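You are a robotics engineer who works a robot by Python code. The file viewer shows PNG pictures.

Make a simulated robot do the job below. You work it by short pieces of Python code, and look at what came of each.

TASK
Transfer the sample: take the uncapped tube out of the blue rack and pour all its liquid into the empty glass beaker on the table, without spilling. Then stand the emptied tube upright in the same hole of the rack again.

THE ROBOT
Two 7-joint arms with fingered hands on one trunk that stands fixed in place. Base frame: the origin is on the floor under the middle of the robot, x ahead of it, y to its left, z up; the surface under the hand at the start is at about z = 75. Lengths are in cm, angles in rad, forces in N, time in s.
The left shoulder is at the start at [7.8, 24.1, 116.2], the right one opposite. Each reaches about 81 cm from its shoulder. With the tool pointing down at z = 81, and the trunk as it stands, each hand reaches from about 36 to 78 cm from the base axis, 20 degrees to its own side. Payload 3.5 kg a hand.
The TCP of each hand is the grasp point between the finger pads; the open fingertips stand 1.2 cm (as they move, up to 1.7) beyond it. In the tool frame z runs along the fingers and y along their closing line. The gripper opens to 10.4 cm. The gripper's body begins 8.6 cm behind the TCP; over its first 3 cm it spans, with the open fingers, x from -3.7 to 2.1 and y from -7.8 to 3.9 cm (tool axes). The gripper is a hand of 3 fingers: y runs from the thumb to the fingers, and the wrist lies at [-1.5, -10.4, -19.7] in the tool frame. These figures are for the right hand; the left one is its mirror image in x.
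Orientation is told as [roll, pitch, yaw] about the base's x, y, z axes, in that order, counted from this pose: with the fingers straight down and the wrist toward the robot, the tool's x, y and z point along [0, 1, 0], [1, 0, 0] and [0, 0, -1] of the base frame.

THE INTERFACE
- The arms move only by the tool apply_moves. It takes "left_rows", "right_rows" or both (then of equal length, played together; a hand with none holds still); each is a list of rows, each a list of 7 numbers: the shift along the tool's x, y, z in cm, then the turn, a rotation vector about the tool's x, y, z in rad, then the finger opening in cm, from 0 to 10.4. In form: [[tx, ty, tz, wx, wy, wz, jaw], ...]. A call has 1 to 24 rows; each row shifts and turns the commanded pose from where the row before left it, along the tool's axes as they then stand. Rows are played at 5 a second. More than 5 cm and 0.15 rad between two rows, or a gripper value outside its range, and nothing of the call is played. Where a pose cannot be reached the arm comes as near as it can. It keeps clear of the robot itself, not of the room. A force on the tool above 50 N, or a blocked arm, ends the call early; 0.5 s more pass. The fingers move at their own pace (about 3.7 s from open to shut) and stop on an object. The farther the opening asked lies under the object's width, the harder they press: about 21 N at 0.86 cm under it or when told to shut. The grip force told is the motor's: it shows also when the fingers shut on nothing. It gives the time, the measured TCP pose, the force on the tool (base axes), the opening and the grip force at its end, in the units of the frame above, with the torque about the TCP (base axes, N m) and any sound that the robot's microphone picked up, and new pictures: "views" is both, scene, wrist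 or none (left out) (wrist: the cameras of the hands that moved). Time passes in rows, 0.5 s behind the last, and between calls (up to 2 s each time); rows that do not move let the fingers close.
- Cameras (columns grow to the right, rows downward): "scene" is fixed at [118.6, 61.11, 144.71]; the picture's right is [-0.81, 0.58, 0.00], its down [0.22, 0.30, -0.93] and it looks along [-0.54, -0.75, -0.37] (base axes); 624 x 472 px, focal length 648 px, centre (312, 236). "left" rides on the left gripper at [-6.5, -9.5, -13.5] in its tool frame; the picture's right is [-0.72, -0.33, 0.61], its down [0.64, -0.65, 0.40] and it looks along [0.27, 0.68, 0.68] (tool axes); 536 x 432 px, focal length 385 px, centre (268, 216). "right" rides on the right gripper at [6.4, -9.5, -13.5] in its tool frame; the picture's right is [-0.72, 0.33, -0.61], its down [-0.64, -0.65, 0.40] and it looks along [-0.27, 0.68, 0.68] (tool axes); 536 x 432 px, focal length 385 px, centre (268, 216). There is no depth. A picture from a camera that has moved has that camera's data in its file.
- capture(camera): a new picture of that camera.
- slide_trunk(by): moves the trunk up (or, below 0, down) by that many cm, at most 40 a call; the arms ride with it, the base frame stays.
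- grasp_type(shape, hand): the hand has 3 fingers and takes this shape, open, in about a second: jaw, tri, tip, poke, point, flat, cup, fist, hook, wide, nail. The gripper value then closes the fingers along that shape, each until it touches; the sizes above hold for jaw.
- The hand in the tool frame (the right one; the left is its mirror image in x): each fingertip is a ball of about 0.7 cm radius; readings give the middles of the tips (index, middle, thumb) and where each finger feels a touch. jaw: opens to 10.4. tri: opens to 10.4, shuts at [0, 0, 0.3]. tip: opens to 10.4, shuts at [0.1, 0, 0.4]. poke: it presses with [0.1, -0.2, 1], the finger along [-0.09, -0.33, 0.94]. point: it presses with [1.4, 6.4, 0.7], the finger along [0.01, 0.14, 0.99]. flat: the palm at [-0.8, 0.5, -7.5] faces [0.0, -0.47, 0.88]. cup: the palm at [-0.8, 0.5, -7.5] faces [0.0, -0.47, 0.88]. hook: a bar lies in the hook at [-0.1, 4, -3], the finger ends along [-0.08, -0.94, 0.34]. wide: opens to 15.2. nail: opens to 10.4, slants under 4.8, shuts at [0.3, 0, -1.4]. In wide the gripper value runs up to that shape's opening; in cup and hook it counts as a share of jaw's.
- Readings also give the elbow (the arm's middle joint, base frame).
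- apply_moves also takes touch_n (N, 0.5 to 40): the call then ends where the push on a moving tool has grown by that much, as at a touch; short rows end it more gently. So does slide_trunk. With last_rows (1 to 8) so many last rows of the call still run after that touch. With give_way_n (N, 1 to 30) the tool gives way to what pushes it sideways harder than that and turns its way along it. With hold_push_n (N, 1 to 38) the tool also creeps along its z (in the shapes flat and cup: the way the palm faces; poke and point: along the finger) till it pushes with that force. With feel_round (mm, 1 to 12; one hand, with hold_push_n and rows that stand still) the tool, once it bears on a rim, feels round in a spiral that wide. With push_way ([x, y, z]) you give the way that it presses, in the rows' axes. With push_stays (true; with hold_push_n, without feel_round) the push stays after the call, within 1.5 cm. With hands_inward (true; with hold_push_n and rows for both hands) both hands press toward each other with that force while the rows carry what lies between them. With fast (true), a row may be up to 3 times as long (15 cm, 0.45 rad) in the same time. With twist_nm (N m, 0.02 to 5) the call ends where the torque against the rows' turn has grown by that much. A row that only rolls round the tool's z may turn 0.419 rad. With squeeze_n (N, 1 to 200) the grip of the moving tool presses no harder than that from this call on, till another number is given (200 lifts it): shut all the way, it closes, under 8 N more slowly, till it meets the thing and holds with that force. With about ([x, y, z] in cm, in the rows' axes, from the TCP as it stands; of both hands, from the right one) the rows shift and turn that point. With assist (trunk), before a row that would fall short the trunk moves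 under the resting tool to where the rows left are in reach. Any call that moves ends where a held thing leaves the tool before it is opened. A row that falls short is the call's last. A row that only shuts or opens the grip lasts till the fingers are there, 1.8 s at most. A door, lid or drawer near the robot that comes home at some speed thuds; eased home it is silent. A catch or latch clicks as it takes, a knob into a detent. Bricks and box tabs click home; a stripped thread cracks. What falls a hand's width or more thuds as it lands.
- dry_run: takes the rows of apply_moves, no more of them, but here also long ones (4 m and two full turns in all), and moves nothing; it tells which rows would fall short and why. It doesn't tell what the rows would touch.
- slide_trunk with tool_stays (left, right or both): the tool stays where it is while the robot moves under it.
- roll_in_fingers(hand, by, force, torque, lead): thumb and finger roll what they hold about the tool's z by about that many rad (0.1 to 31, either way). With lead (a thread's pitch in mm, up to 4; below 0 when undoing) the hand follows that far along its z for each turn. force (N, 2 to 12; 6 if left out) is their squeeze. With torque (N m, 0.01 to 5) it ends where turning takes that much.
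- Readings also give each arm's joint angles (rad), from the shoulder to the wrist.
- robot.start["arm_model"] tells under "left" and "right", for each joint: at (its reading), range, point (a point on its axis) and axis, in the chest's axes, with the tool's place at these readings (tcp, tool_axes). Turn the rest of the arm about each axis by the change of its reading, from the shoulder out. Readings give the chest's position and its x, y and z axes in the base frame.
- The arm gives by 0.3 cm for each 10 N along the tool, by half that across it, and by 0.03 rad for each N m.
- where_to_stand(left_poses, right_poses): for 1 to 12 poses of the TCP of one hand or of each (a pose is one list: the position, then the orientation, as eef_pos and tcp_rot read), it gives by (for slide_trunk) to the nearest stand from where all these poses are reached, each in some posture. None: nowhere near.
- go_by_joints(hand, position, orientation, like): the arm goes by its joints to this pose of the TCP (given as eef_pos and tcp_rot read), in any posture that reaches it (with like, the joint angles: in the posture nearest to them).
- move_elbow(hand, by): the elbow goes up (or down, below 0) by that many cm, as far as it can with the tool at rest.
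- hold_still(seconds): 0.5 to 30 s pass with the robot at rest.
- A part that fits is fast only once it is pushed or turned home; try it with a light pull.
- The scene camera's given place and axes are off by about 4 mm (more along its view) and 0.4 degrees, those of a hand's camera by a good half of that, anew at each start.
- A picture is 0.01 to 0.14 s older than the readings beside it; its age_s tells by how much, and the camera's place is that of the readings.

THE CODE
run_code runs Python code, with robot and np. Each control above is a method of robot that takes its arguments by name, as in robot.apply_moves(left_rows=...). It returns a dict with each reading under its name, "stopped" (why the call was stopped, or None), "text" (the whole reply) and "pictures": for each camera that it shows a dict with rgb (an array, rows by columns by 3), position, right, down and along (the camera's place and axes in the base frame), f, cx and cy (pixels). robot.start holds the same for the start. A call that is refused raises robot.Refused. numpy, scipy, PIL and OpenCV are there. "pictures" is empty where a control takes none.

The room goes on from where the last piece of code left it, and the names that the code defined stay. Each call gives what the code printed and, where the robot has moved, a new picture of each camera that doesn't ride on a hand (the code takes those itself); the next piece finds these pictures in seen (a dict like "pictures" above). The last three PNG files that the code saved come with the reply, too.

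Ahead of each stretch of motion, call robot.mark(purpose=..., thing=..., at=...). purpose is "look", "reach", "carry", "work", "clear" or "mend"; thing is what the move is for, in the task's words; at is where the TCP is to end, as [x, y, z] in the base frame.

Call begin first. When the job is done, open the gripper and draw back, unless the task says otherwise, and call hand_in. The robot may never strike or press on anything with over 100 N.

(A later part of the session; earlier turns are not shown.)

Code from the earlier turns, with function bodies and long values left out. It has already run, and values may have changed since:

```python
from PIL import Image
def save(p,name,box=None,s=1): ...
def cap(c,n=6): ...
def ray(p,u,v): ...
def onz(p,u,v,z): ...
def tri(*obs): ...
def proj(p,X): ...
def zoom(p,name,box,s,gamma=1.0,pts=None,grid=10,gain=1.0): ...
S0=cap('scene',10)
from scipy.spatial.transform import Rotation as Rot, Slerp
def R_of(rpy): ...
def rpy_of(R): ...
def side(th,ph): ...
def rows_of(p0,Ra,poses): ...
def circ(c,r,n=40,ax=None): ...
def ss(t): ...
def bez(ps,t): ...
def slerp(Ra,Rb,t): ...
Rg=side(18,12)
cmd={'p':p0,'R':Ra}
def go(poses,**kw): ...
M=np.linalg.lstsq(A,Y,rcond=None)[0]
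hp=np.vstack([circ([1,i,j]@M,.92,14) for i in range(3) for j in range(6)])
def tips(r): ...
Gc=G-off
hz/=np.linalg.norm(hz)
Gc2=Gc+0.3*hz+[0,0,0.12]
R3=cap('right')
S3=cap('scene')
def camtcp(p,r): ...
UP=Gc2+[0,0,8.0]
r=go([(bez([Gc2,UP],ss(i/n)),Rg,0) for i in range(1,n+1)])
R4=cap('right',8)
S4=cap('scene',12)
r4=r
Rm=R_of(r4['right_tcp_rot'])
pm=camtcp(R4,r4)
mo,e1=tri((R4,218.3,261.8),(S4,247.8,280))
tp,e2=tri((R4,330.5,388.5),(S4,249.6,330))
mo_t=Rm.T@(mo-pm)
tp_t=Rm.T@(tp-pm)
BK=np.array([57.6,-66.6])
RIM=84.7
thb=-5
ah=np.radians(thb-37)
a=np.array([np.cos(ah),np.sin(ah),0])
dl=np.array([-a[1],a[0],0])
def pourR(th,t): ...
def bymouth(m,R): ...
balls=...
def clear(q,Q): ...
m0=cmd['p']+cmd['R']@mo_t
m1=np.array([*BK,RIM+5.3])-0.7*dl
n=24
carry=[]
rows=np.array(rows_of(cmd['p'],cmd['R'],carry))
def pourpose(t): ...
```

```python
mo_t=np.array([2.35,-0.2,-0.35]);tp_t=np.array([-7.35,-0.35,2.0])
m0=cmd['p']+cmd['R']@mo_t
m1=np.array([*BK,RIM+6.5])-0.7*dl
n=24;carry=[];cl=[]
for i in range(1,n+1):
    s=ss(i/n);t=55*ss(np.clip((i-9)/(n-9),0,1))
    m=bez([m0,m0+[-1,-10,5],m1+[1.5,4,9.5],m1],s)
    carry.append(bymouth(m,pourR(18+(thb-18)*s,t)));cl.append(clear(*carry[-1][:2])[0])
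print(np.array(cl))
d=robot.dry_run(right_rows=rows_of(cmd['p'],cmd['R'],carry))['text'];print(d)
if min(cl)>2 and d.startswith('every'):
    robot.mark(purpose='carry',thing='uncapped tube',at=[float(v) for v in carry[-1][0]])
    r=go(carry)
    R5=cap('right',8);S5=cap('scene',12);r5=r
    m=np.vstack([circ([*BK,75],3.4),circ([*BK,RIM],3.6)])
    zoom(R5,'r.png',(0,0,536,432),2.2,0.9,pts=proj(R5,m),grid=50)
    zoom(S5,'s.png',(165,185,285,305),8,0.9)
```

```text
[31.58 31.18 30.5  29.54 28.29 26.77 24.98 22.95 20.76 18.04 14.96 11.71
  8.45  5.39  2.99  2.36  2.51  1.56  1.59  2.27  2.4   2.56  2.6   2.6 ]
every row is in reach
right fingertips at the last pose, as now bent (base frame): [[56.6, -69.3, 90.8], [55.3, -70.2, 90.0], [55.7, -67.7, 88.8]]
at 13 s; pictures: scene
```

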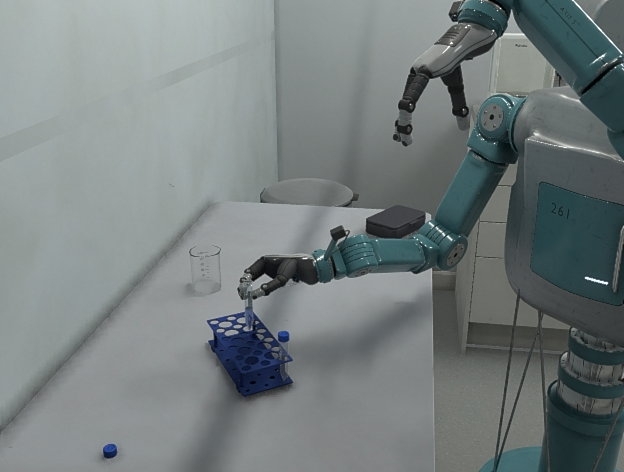

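```python
n=24;carry=[];cl=[]
for i in range(1,n+1):
    s=ss(i/n);t=55*ss(np.clip((i-9)/(n-9),0,1))
    m=bez([m0,m0+[-1,-10,4.5],m1+[1.5,4,12],m1],s)
    carry.append(bymouth(m,pourR(18+(thb-18)*s,t)));cl.append(clear(*carry[-1][:2])[0])
print(np.array(cl))
d=robot.dry_run(right_rows=rows_of(cmd['p'],cmd['R'],carry))['text'];print(d)
if min(cl)>2 and d.startswith('every'):
    robot.mark(purpose='carry',thing='uncapped tube',at=[float(v) for v in carry[-1][0]])
    r=go(carry)
    R5=cap('right',8);S5=cap('scene',12);r5=r
    m=np.vstack([circ([*BK,75],3.4),circ([*BK,RIM],3.6)])
    zoom(R5,'r.png',(0,0,536,432),2.2,0.9,pts=proj(R5,m),grid=50)
    zoom(S5,'s.png',(165,185,285,305),8,0.9)
```

```text
[31.58 31.17 30.49 29.52 28.28 26.76 24.99 23.01 20.84 18.12 15.1  11.94
  8.82  5.97  3.89  3.31  3.28  2.35  2.14  2.66  2.63  2.67  2.63  2.6 ]
every row is in reach
right fingertips at the last pose, as now bent (base frame): [[56.6, -69.3, 90.8], [55.4, -70.2, 90.0], [55.7, -67.7, 88.8]]
clock: 18.3
right_eef_pos: [55.69, -68.62, 89.94]
right_tcp_rot: [0.645, -0.717, -1.383]
right_contact_force: [0.1, -0.2, 1.0]
right_ft_torque: [-0.04, -0.03, 0.0]
right_width: 1.07
right_grasp_force: 8.8
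right_shape: jaw
right_fingertips: [[0.59, 1.1, 0.35], [-1.13, 1.2, 0.4], [0.04, -1.44, 0.24]]
right_touch: [[0.57, 0.56, 0.36], [-1.07, 0.69, 0.54], [0.18, -0.93, 0.28]]
right_joint angles: [0.258, 0.834, 0.052, 1.365, -0.621, -0.695, 1.948]
right_elbow: [12.48, -46.61, 96.74]
right joints allow a turn about the tool's z of: [3.316, -0.698]
trunk travel left (down, up): [-25.9, 49.5]
chest position: [5.81, 0.05, 116.59]
chest axes: [[0.9868, 0.0, -0.1622], [0.0, 1.0, 0.0], [0.1622, 0.0, 0.9868]]
stopped None cmd [ 55.74 -68.67  90.04] [ 0.651 -0.713 -1.384]
at 18 s; pictures: scene, r.png, s.png
```

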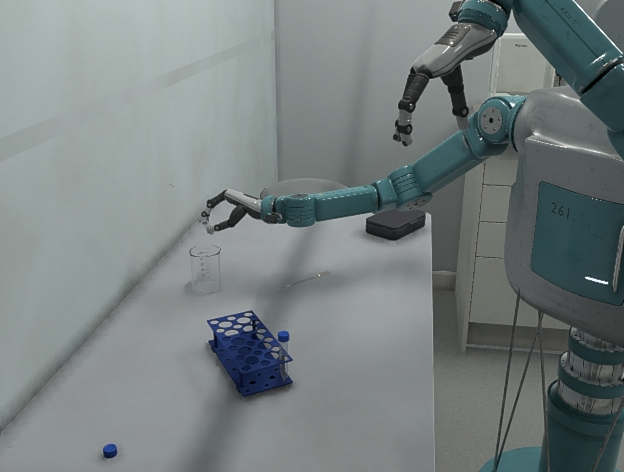

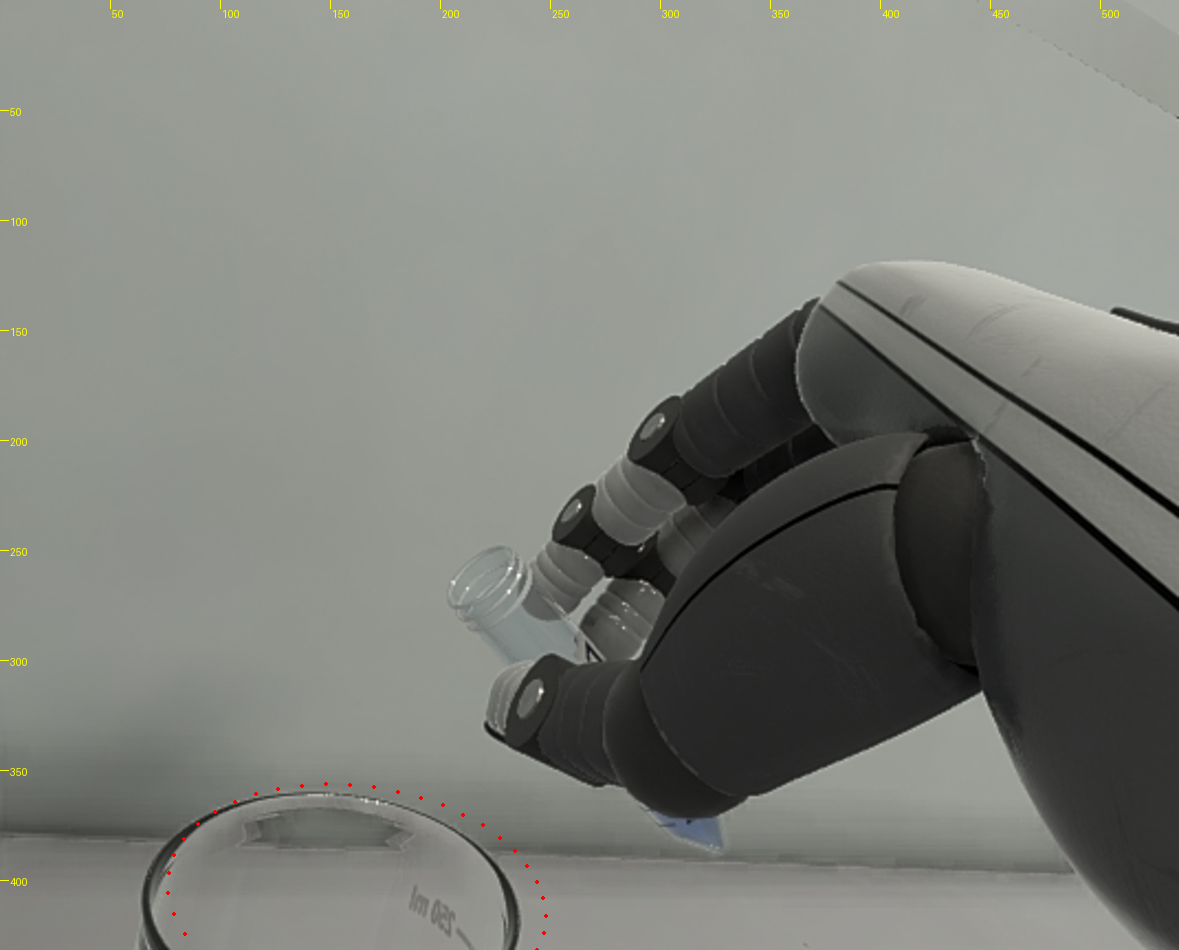

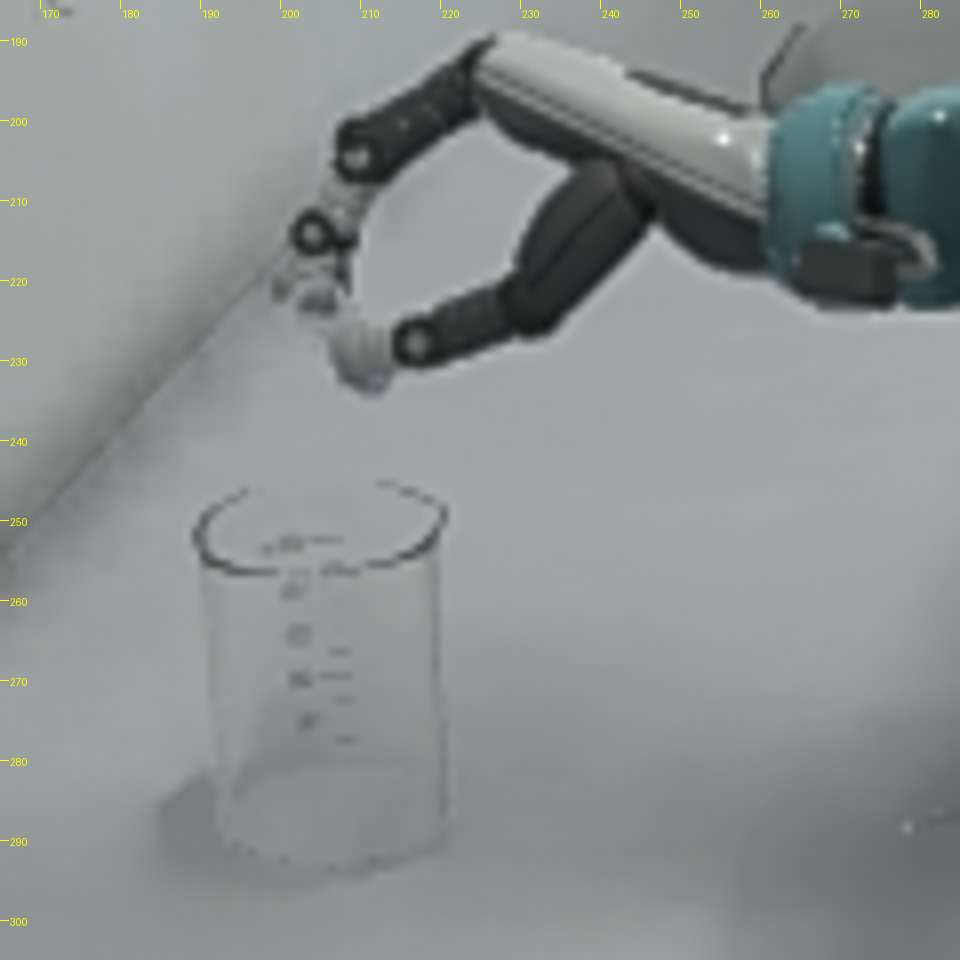

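```python
from scipy.optimize import least_squares
rp=np.array([(146,900),(160,858),(200,822),(260,800),(320,794),(400,806),(460,835),(500,875),(515,915),(152,935)])/2.2
sp=np.array([(207,240),(222,205),(285,162),(535,146),(600,172),(637,200),(610,250),(530,287),(440,299),(300,300),(225,280)])/14+[175,235]
def res(x):
    return [np.linalg.norm(onz(R5,u,v,x[2])[:2]-x[:2])-x[3] for u,v in rp]+[.5*(np.linalg.norm(onz(S0,u,v,x[2])[:2]-x[:2])-x[3]) for u,v in sp]
f=least_squares(res,[*BK,RIM,3.5]);print(f.x,f.fun)
print(camtcp(R5,r5)+R_of(r5['right_tcp_rot'])@mo_t)
```

```text
[ 57.68 -65.94  84.82   3.37] [ 0.04 -0.03 -0.08 -0.11 -0.08 -0.04 -0.08 -0.09 -0.04  0.11  0.13  0.17
  0.3   0.16  0.04  0.07 -0.04 -0.07 -0.16  0.04  0.18]
[ 57.12 -67.05  91.17]
at 18 s; pictures: none, as the robot has not moved
```

```python
BK=np.array([57.8,-66.1]);RIM=84.8
def pourpose(t):
    h=np.interp(t,[55,70,85,100,125,140],[6.4,4.5,3.5,3.0,2.3,2.2])
    c=np.array([*BK,RIM+h])-0.6*dl
    w=np.interp(t,[55,70],[1,0]);c[:2]=c[:2]*(1-w)+m1[:2]*w
    return bymouth(c,pourR(thb,t))
ts=[57,61,65,69,72.5,75.5,78,80,82,84,86,88,90,92,94,96,98.5,101.5,105,109,113.5,118,122,125]
pp=[pourpose(t) for t in ts]
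print([clear(*q[:2])[0] for q in pp])
d=robot.dry_run(right_rows=rows_of(cmd['p'],cmd['R'],pp))['text'];print(d)
if d.startswith('every'):
    robot.mark(purpose='work',thing='pour the liquid from the tube into the beaker',at=[float(v) for v in pp[-1][0]])
    r=go(pp,views='wrist');Ra6=r['pictures']['right']
    r=robot.hold_still(seconds=1.5);print(r['clock'])
    R6=cap('right',8);S6=cap('scene',12);r6=r
    zoom(Ra6,'r0.png',(0,0,536,432),2.2,0.9,grid=50)
    zoom(R6,'r.png',(0,0,536,432),2.2,0.9,grid=50)
    zoom(S6,'s.png',(165,185,285,305),8,0.9)
```

```text
[np.float64(2.77), np.float64(2.65), np.float64(2.47), np.float64(2.12), np.float64(1.93), np.float64(1.82), np.float64(1.73), np.float64(1.66), np.float64(1.59), np.float64(1.52), np.float64(1.49), np.float64(1.5), np.float64(1.51), np.float64(1.52), np.float64(1.53), np.float64(1.54), np.float64(1.56), np.float64(1.6), np.float64(1.66), np.float64(1.72), np.float64(1.8), np.float64(1.88), np.float64(1.9), np.float64(1.91)]
every row is in reach
right fingertips at the last pose, as now bent (base frame): [[57.4, -68.0, 88.7], [56.5, -68.7, 89.9], [55.2, -68.0, 87.5]]
clock: 23.4
right_eef_pos: [56.14, -67.91, 88.62]
right_tcp_rot: [-1.068, -0.712, -0.086]
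right_contact_force: [-0.3, -0.4, -0.2]
right_ft_torque: [-0.03, -0.01, -0.02]
right_width: 1.06
right_grasp_force: 9.1
right_shape: jaw
right_fingertips: [[0.59, 1.1, 0.35], [-1.13, 1.2, 0.4], [0.04, -1.44, 0.24]]
right_touch: [[0.55, 0.54, 0.21], [-1.09, 0.71, 0.57], [0.1, -0.97, 0.23]]
right_joint angles: [0.438, 0.88, -0.367, 1.234, -0.953, -0.88, 1.215]
right_elbow: [15.85, -46.52, 97.61]
right joints allow a turn about the tool's z of: [1.047, -2.793]
trunk travel left (down, up): [-25.9, 49.5]
chest position: [5.86, 0.05, 116.47]
chest axes: [[0.9866, 0.0, -0.163], [0.0, 1.0, 0.0], [0.163, 0.0, 0.9866]]
stopped None cmd [ 56.2  -67.89  88.66] [-1.07  -0.713 -0.082]
24.9
at 25 s; pictures: scene, r0.png, r.png, s.png
```

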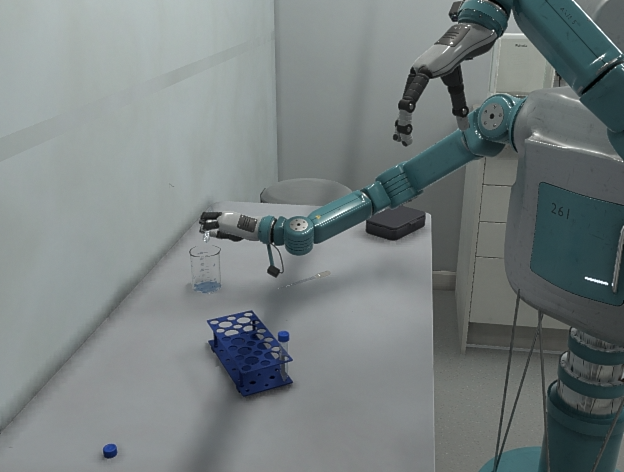

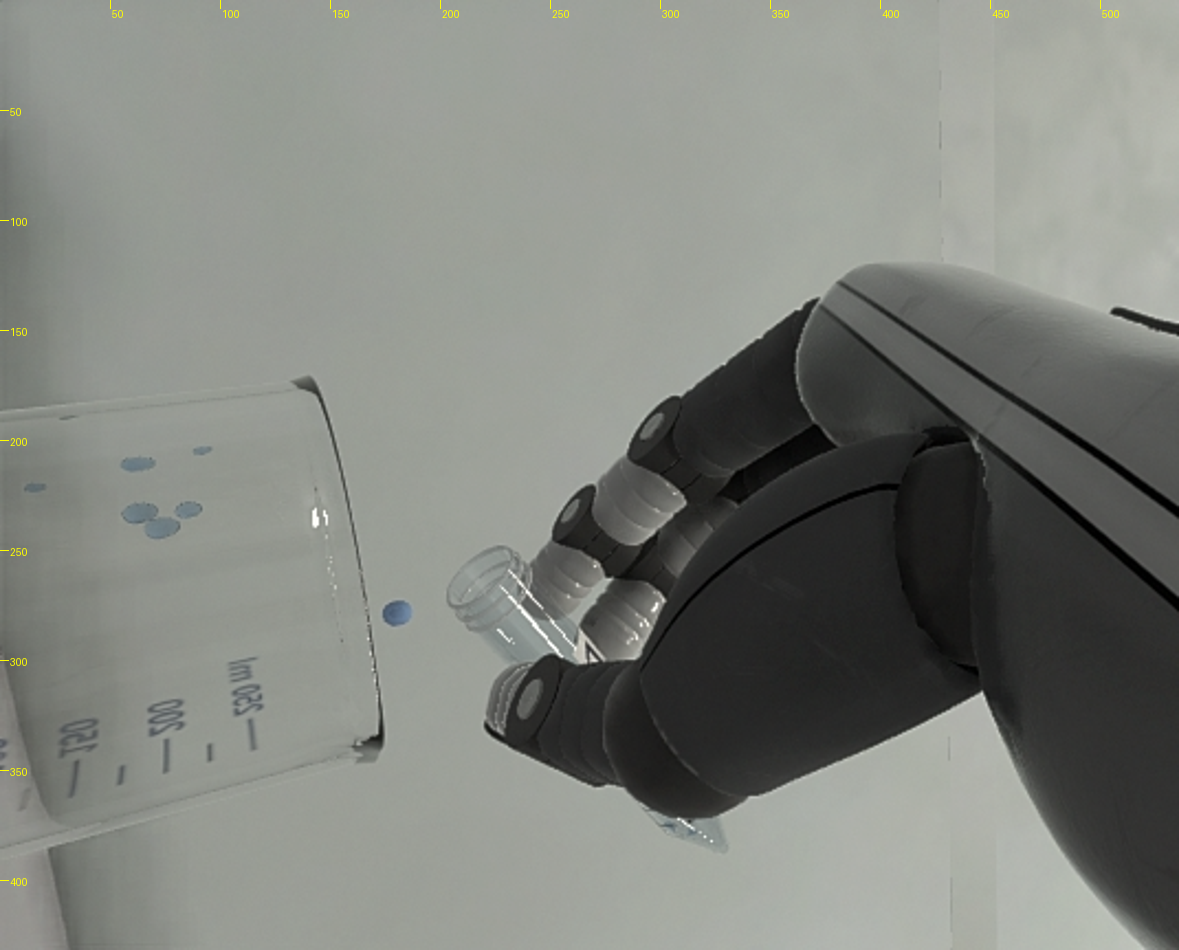

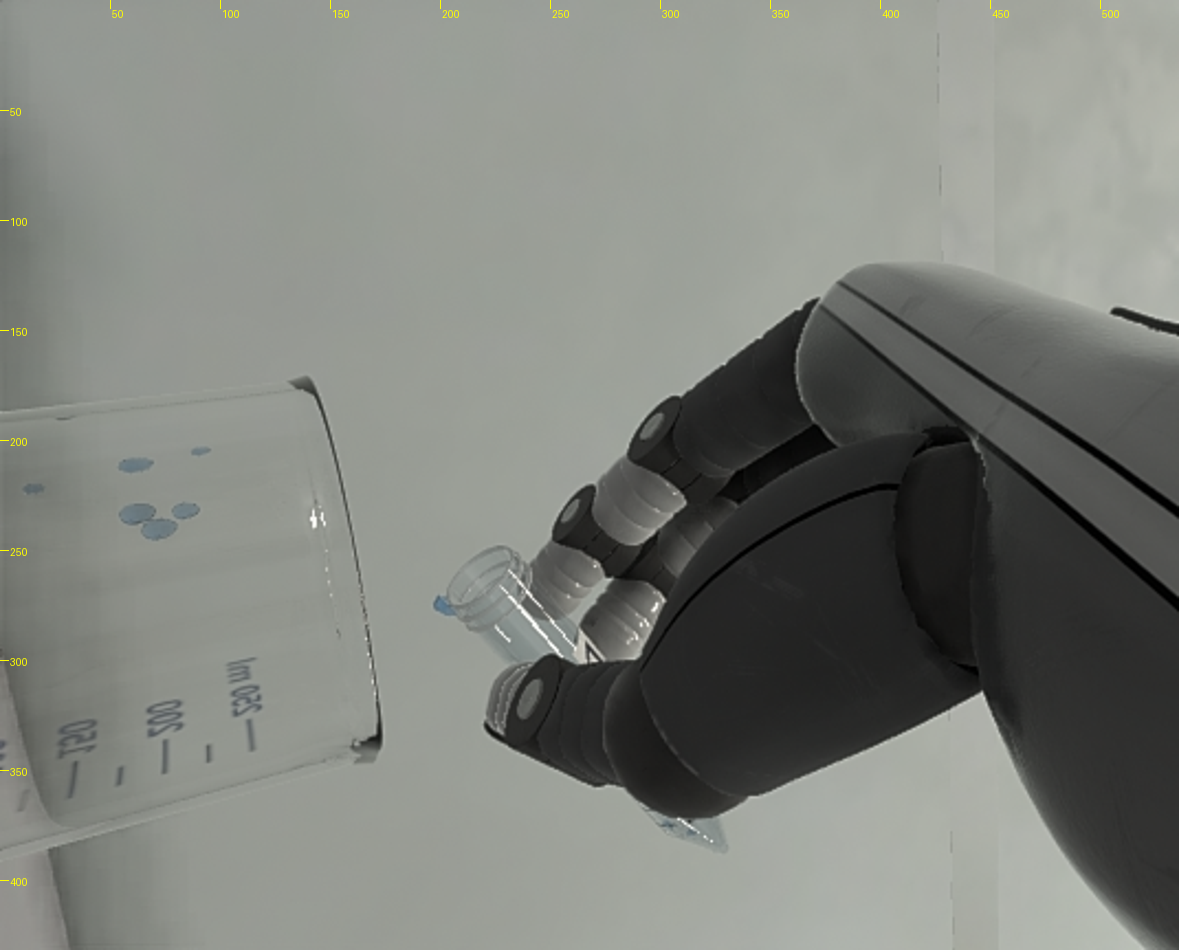

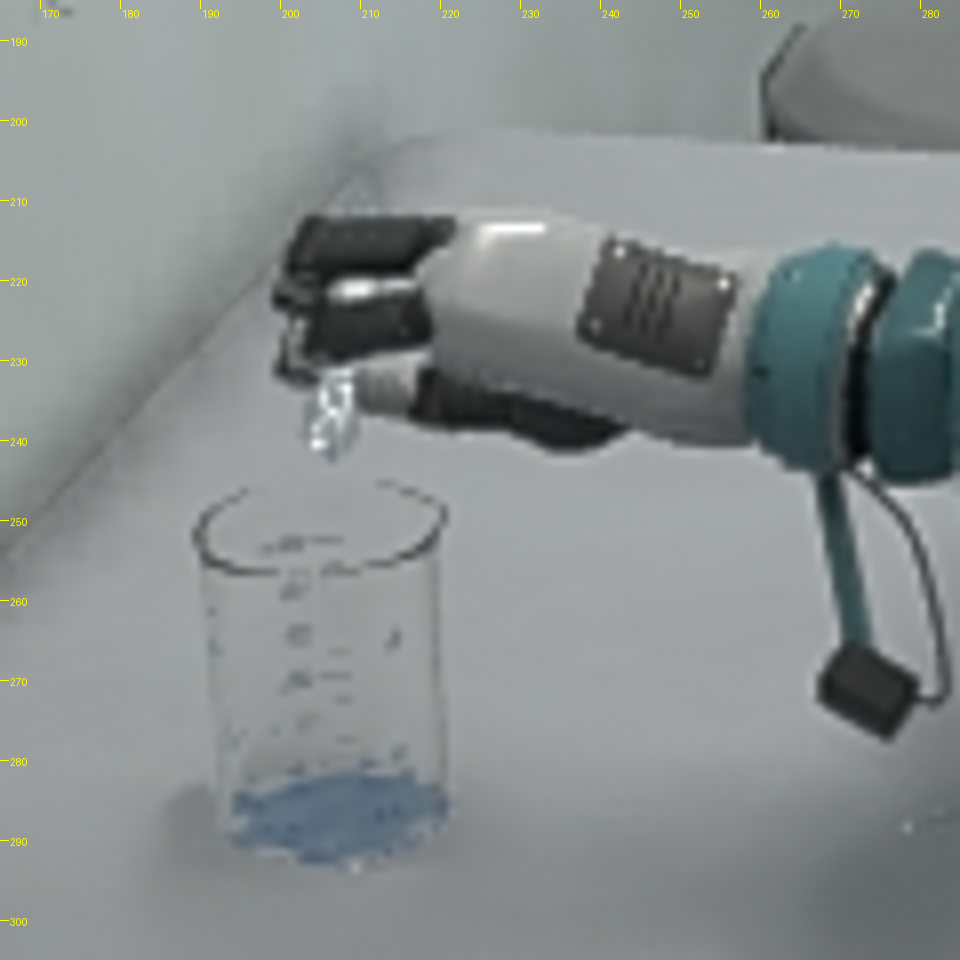

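```python
ims=[R6['rgb'][230:310,160:260]]
for k in range(2):
    r=robot.hold_still(seconds=1.2);print(r['clock'])
    R7=cap('right',3);ims.append(R7['rgb'][230:310,160:260])
Image.fromarray(np.hstack(ims).astype(np.uint8)).resize((1500,400),Image.BICUBIC).save('d.png')
```

```text
26.1
27.4
at 27 s; pictures: scene, d.png
```

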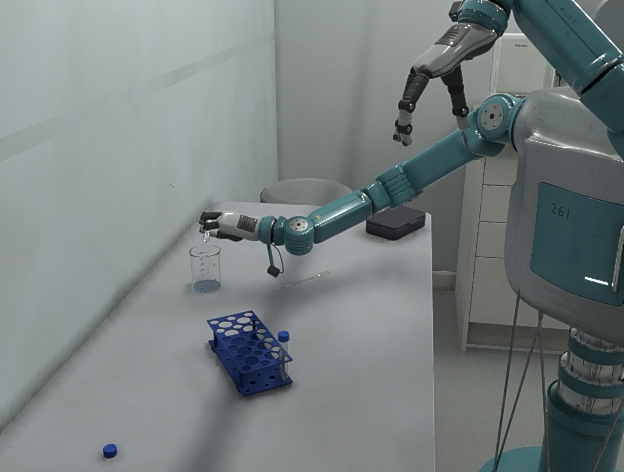

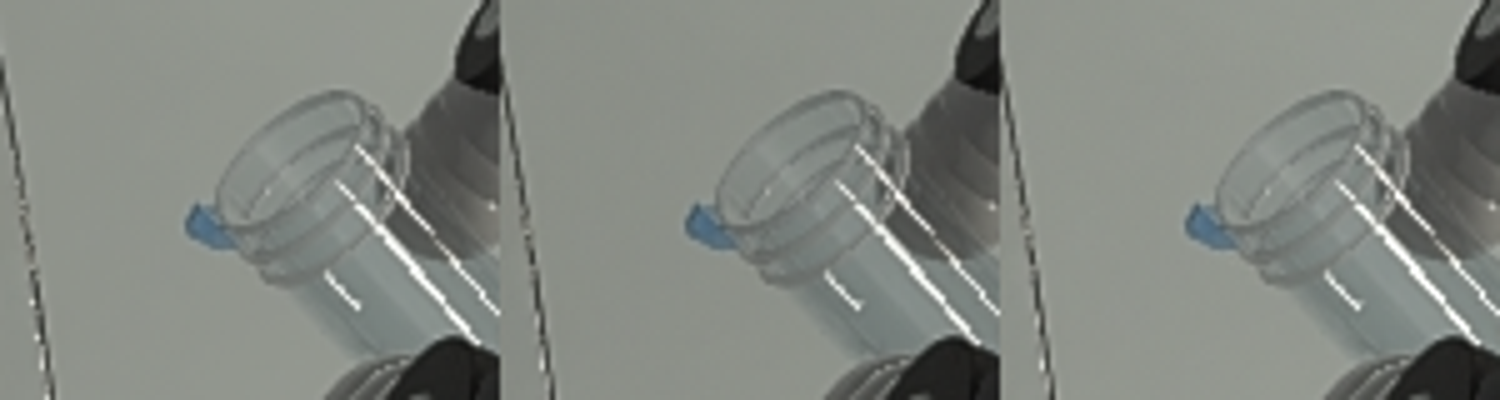

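```python
S7=cap('scene',12)
import cv2
# rack shift from scene pictures: top-plate homography fit
def samp(p,P3):
    uv=proj(p,P3)-0.5
    from scipy.ndimage import map_coordinates
    g=np.asarray(p['rgb'],float);g=g[...,0]/np.mean(g[380:420,320:380,0])
    return map_coordinates(g,[uv[:,1],uv[:,0]],order=1)
gi,gj=np.meshgrid(np.linspace(-.45,2.45,70),np.linspace(-.4,5.45,140))
Pg=np.stack([np.ones(gi.size),gi.ravel(),gj.ravel()],1)@M
uv=proj(S0,Pg);keep=~((abs(uv[:,0]-250)<7)&(uv[:,1]>316)&(uv[:,1]<368));Pg=Pg[keep]
H0=[1,1,2]@M
def mv(P,x): return (P-H0)@Rot.from_rotvec([0,0,x[2]]).as_matrix().T+H0+[x[0],x[1],0]
ref=samp(S0,Pg)
for S in (S3,S4,S7):
    f=least_squares(lambda x:samp(S,mv(Pg,x))-ref,[0,.3,0.001],loss='soft_l1',f_scale=.03,diff_step=None);print(np.round(f.x,3).tolist())
xr=f.x;H1=mv(H0,xr);print(H1)
hp1=mv(hp,xr)
zoom(R4,'r.png',(270,310,500,432),5,0.6,pts=proj(R4,hp1))
zoom(R7,'r2.png',(190,235,350,400),6,0.8,pts=[(218.3,261.8),(330.5,388.5)])
zoom(S7,'s.png',(200,300,300,400),10,0.7,pts=proj(S7,hp1))
```

```text
[-0.054, 0.304, 0.008]
[-0.039, 0.308, 0.007]
[-0.029, 0.295, 0.004]
[ 66.57 -30.79  80.56]
at 27 s; pictures: r.png, r2.png, s.png
```

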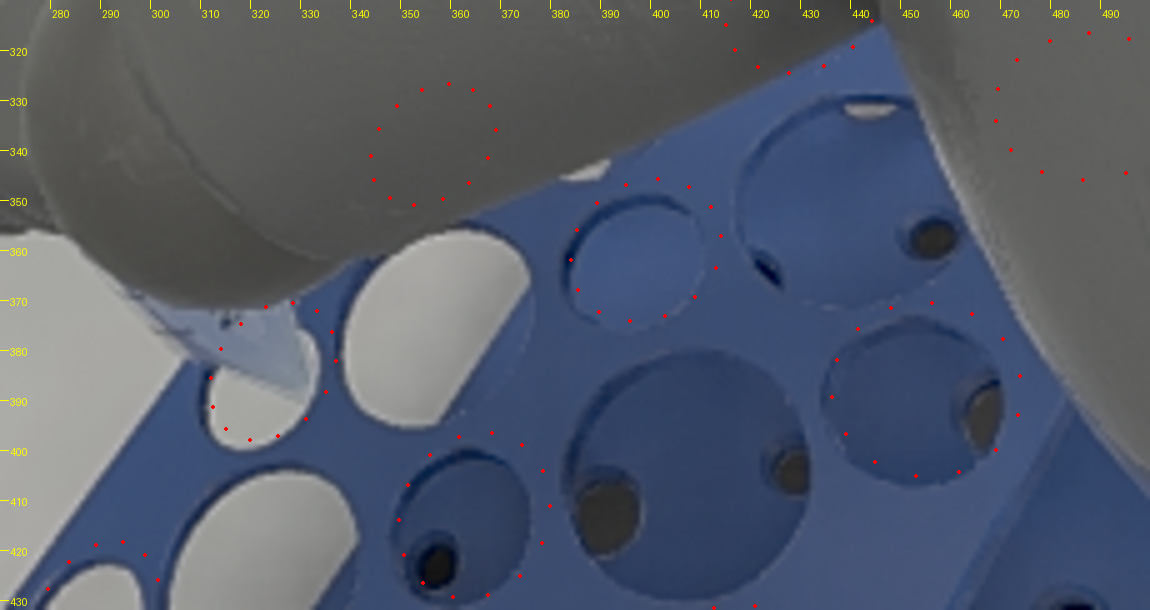

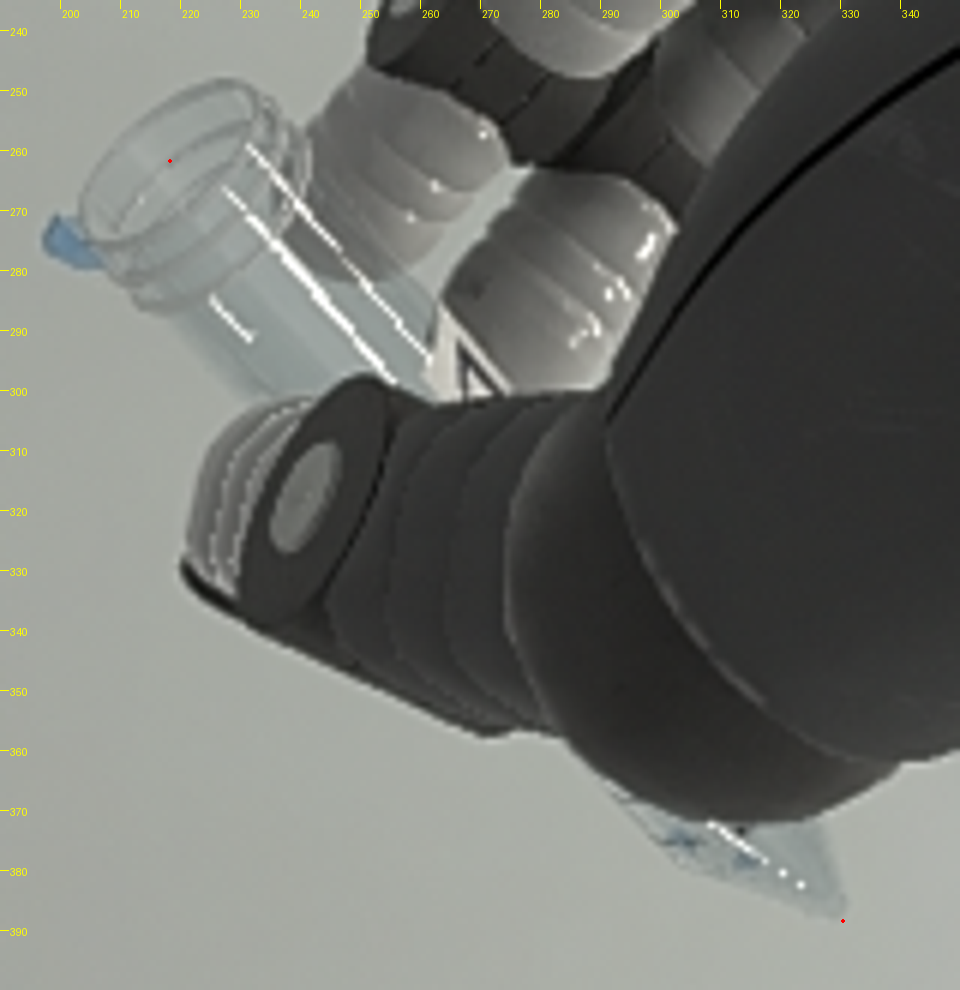

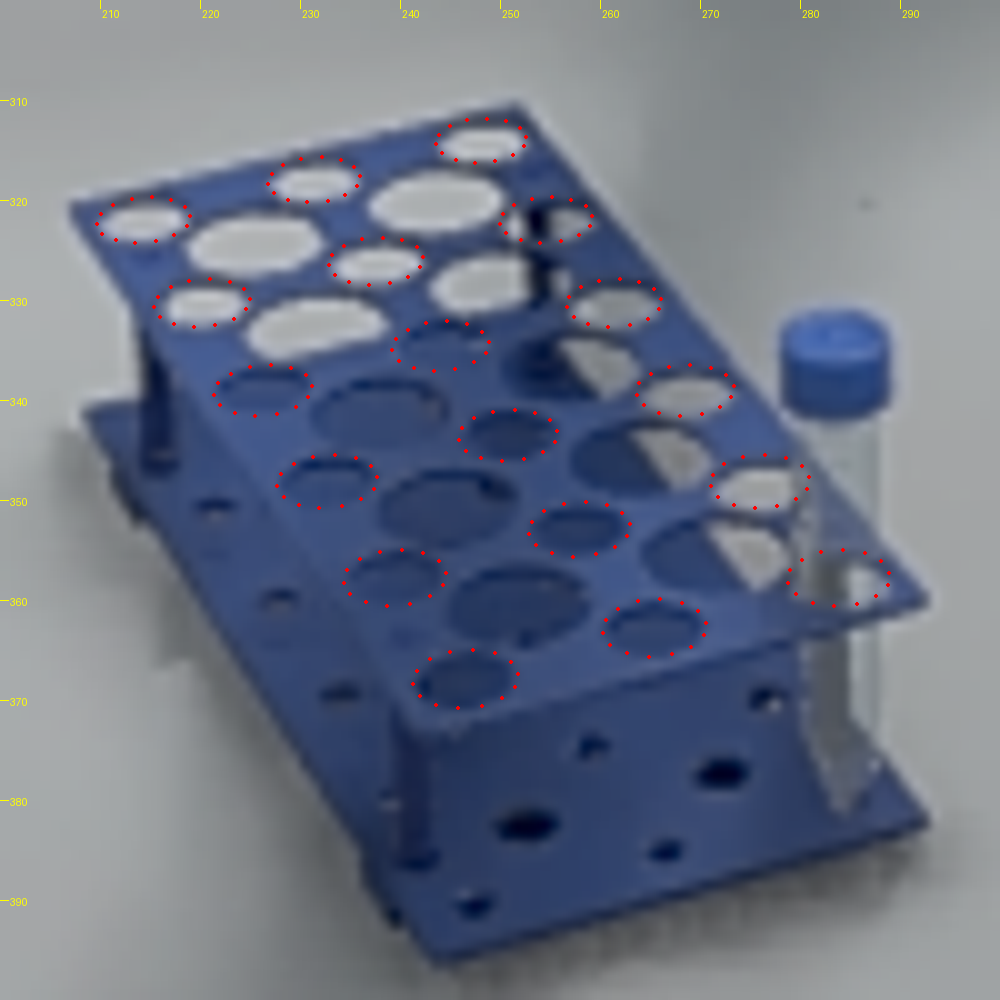

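```python
HOV=Gc2+[0,0,6.2]
mE=HOV+Rg@mo_t
ts=[123,118,111,103,95,87,79,71,63,55,47,39,31,24,17,11,6,3,1,0,0,0,0,0]
mS=cmd['p']+cmd['R']@mo_t
from scipy.interpolate import PchipInterpolator as Pch
zf=Pch([0,4,7,10,13,16,19,22,24],[mS[2],RIM+3.1,RIM+4.7,RIM+8.3,RIM+11,RIM+11.6,RIM+10.4,mE[2]+1.4,mE[2]])
back=[];cl=[]
for i,t in enumerate(ts,1):
    s=ss(np.clip((i-8)/15,0,1))
    m=mS+(mE-mS)*s;m[2]=zf(i)
    back.append(bymouth(m,pourR(thb+(18-thb)*s,t)));cl.append(clear(*back[-1][:2])[0])
print(np.array(cl));print(np.array([q+Q@tp_t for q,Q,j in back])[-8:])
rows=np.array(rows_of(cmd['p'],cmd['R'],back));mx=np.linalg.norm(rows[:,:3],axis=1).max(),np.linalg.norm(rows[:,3:6],axis=1).max();print(mx)
d=robot.dry_run(right_rows=rows.tolist())['text'];print(d)
if min(cl)>1.5 and d.startswith('every') and mx[1]<.15 and mx[0]<5:
    robot.mark(purpose='carry',thing='emptied tube',at=[float(v) for v in Gc2])
    r=go(back)
    R8=cap('right',8);S8=cap('scene',12);r8=r
    print(camtcp(R8,r))
    zoom(R8,'r.png',(190,235,470,432),4.2,0.7,grid=10)
    zoom(S8,'s.png',(215,275,295,365),11,0.7,grid=5)
    zoom(S8,'b.png',(165,225,285,325),8,0.9)
```

```text
[ 1.92  1.94  1.88  1.81  1.85  2.07  2.46  3.24  3.7   3.18  2.1   2.27
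  2.33  5.41  9.74 14.25 18.61 22.16 25.08 27.57 29.45 30.65 31.01 30.93]
[[ 63.13 -44.13  86.25]
 [ 64.23 -40.36  85.75]
 [ 65.15 -37.04  85.22]
 [ 65.87 -34.32  84.65]
 [ 66.37 -32.34  83.98]
 [ 66.7  -31.05  83.28]
 [ 66.81 -30.6   82.6 ]
 [ 66.81 -30.6   81.88]]
(np.float64(3.900417914629143), np.float64(0.1436199452551216))
every row is in reach
right fingertips at the last pose, as now bent (base frame): [[67.3, -31.8, 89.8], [67.0, -32.0, 88.1], [66.3, -29.5, 89.2]]
clock: 32.5
right_eef_pos: [66.44, -31.01, 89.42]
right_tcp_rot: [1.362, -0.002, -1.254]
right_contact_force: [-0.3, 0.3, -0.2]
right_ft_torque: [-0.03, 0.02, 0.01]
right_width: 1.06
right_grasp_force: 9.7
right_shape: jaw
right_fingertips: [[0.59, 1.1, 0.35], [-1.13, 1.2, 0.4], [0.04, -1.44, 0.24]]
right_touch: [[0.59, 0.62, 0.28], [-1.16, 0.7, 0.61], [0.1, -0.86, 0.34]]
right_joint angles: [0.38, 0.202, -0.108, 1.627, -0.635, -0.618, 2.285]
right_elbow: [17.15, -29.7, 87.78]
right joints allow a turn about the tool's z of: [3.665, -0.349]
trunk travel left (down, up): [-25.9, 49.5]
chest position: [5.85, 0.06, 116.5]
chest axes: [[0.9867, 0.0, -0.1627], [0.0, 1.0, -0.0001], [0.1627, 0.0001, 0.9867]]
stopped None cmd [ 66.51 -31.06  89.49] [ 1.361  0.    -1.257]
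[ 66.49 -31.02  89.37]
at 33 s; pictures: scene, r.png, s.png, b.png
```

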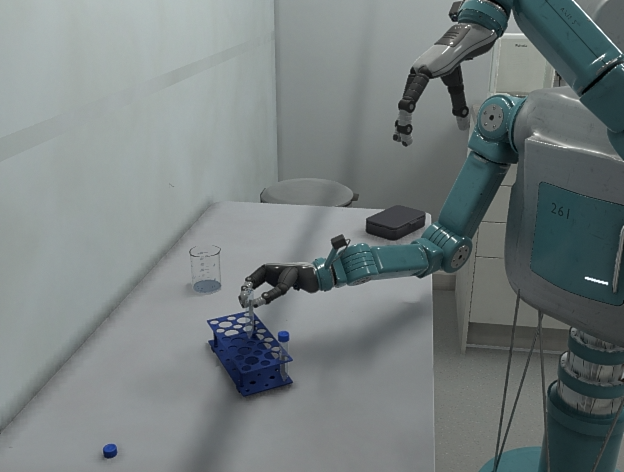

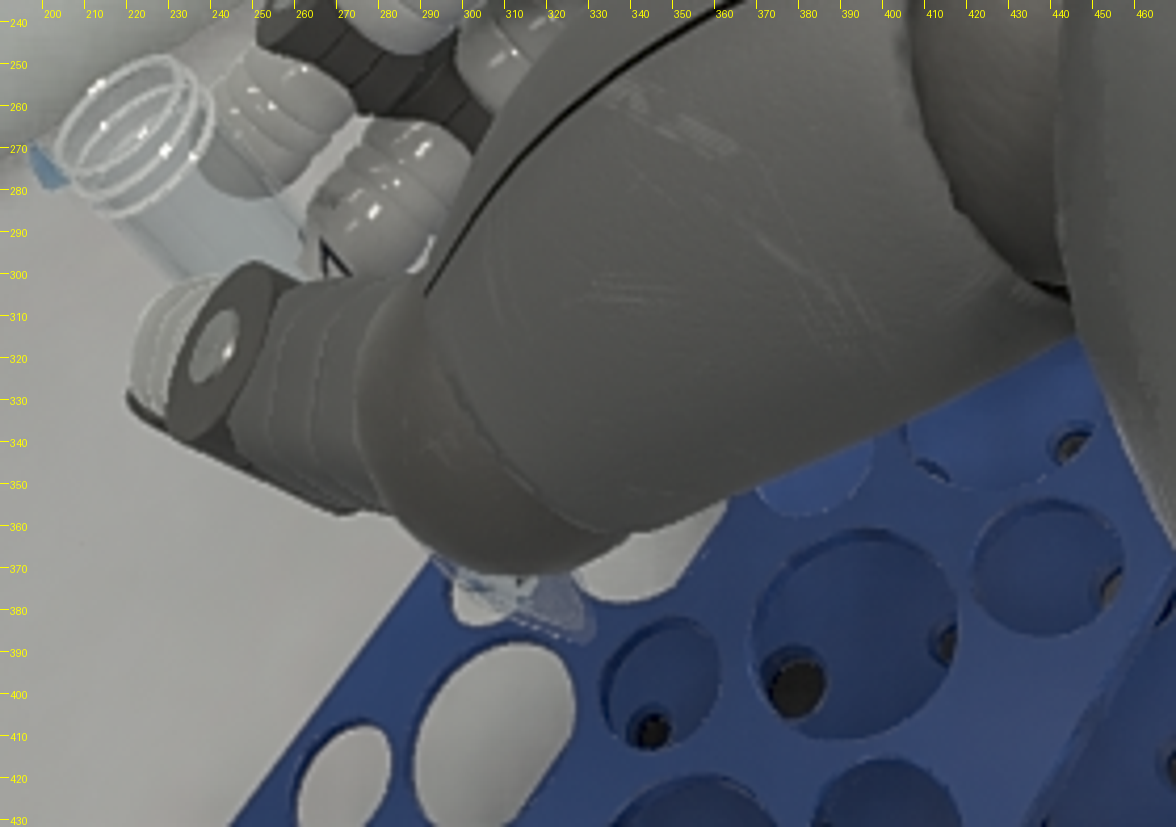

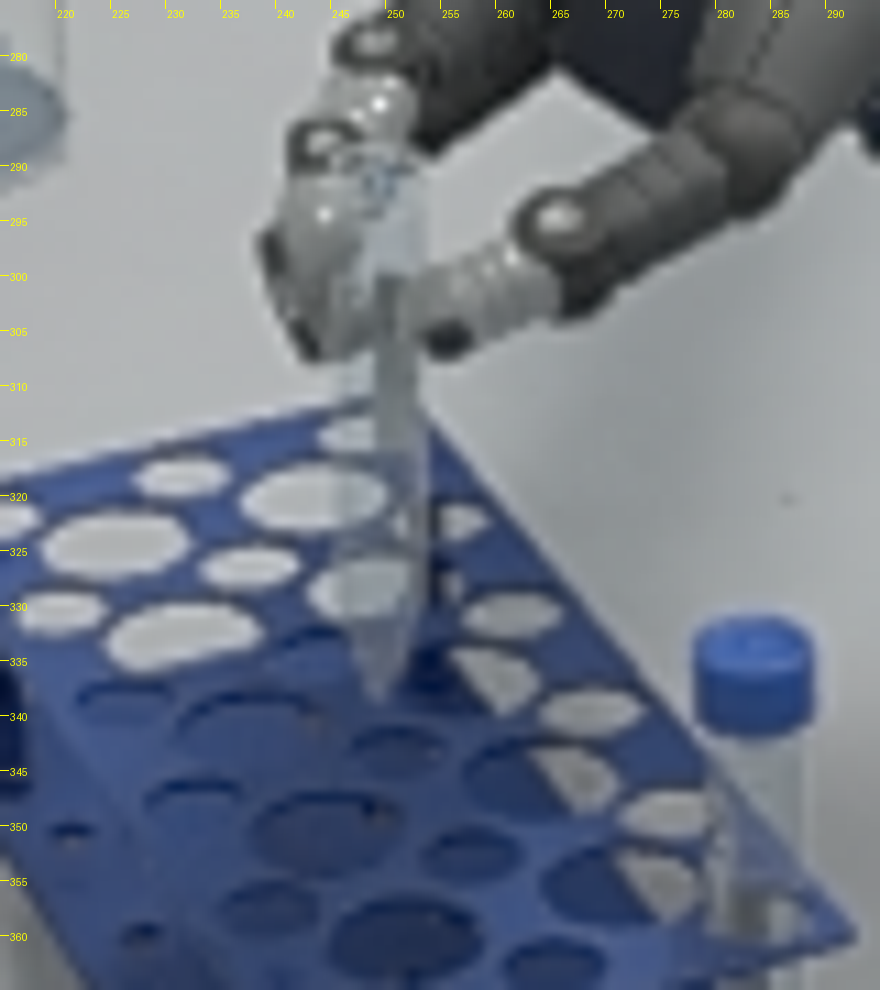

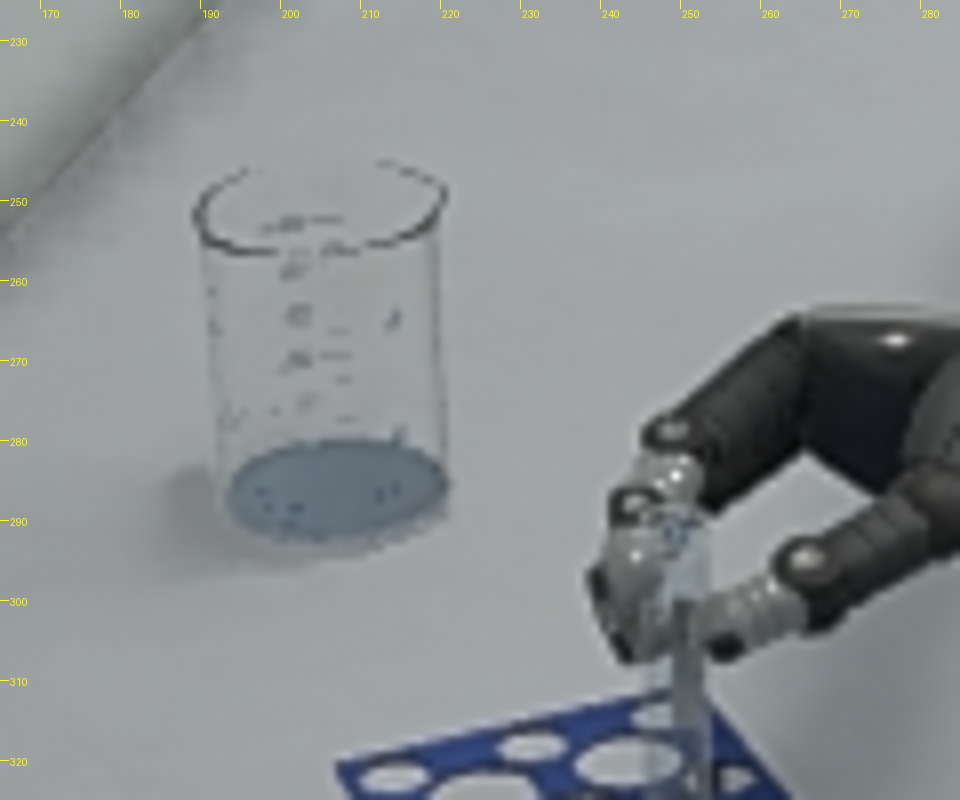

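```python
for k,a_,b_ in [('tip',(329.5,386),(249.4,338.6)),('mouth',(217.8,262.3),(249.5,289.5)),('h12',(384,344),(250.8,343.3)),('h11',(347.2,397.6),(258,352.8)),('h22',(439.7,370),(268.7,339.3))]:
    print(k,tri((R8,*a_),(S8,*b_)),onz(R8,*a_,80.56))
print([mv([1,i,j]@M,xr) for i,j in ((1,2),(1,1),(2,2))])
ax=np.array([[H1[0],H1[1],z] for z in np.arange(80.56,92,1)])
zoom(R8,'r.png',(190,235,470,432),4.2,0.7,pts=proj(R8,np.vstack([ax,hp1])))
zoom(S8,'s.png',(230,280,270,350),14,0.9,pts=proj(S8,np.vstack([ax+.8*S8['right'],ax-.8*S8['right']])),grid=5)
zoom(S3,'s3.png',(230,310,270,380),14,0.9,pts=proj(S8,np.vstack([ax+.8*S8['right'],ax-.8*S8['right']])-[0,0,6]),grid=5)
```

```text
tip (array([ 66.89, -30.6 ,  81.79]), [np.float64(0.04), np.float64(0.04)]) [ 67.94 -30.93  80.56]
mouth (array([ 66.4 , -30.68,  91.76]), [np.float64(0.08), np.float64(0.08)]) [ 89.88 -38.87  80.56]
h12 (array([ 65.67, -33.74,  79.64]), [np.float64(1.0), np.float64(1.0)]) [ 65.85 -34.27  80.56]
h11 (array([ 66.36, -30.13,  79.56]), [np.float64(1.03), np.float64(1.03)]) [ 66.51 -30.72  80.56]
h22 (array([ 62.12, -33.15,  79.52]), [np.float64(1.05), np.float64(1.05)]) [ 62.35 -33.66  80.56]
[array([ 66.57, -30.79,  80.56]), array([ 67.17, -27.24,  80.55]), array([ 63.05, -30.17,  80.6 ])]
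at 33 s; pictures: r.png, s.png, s3.png
```

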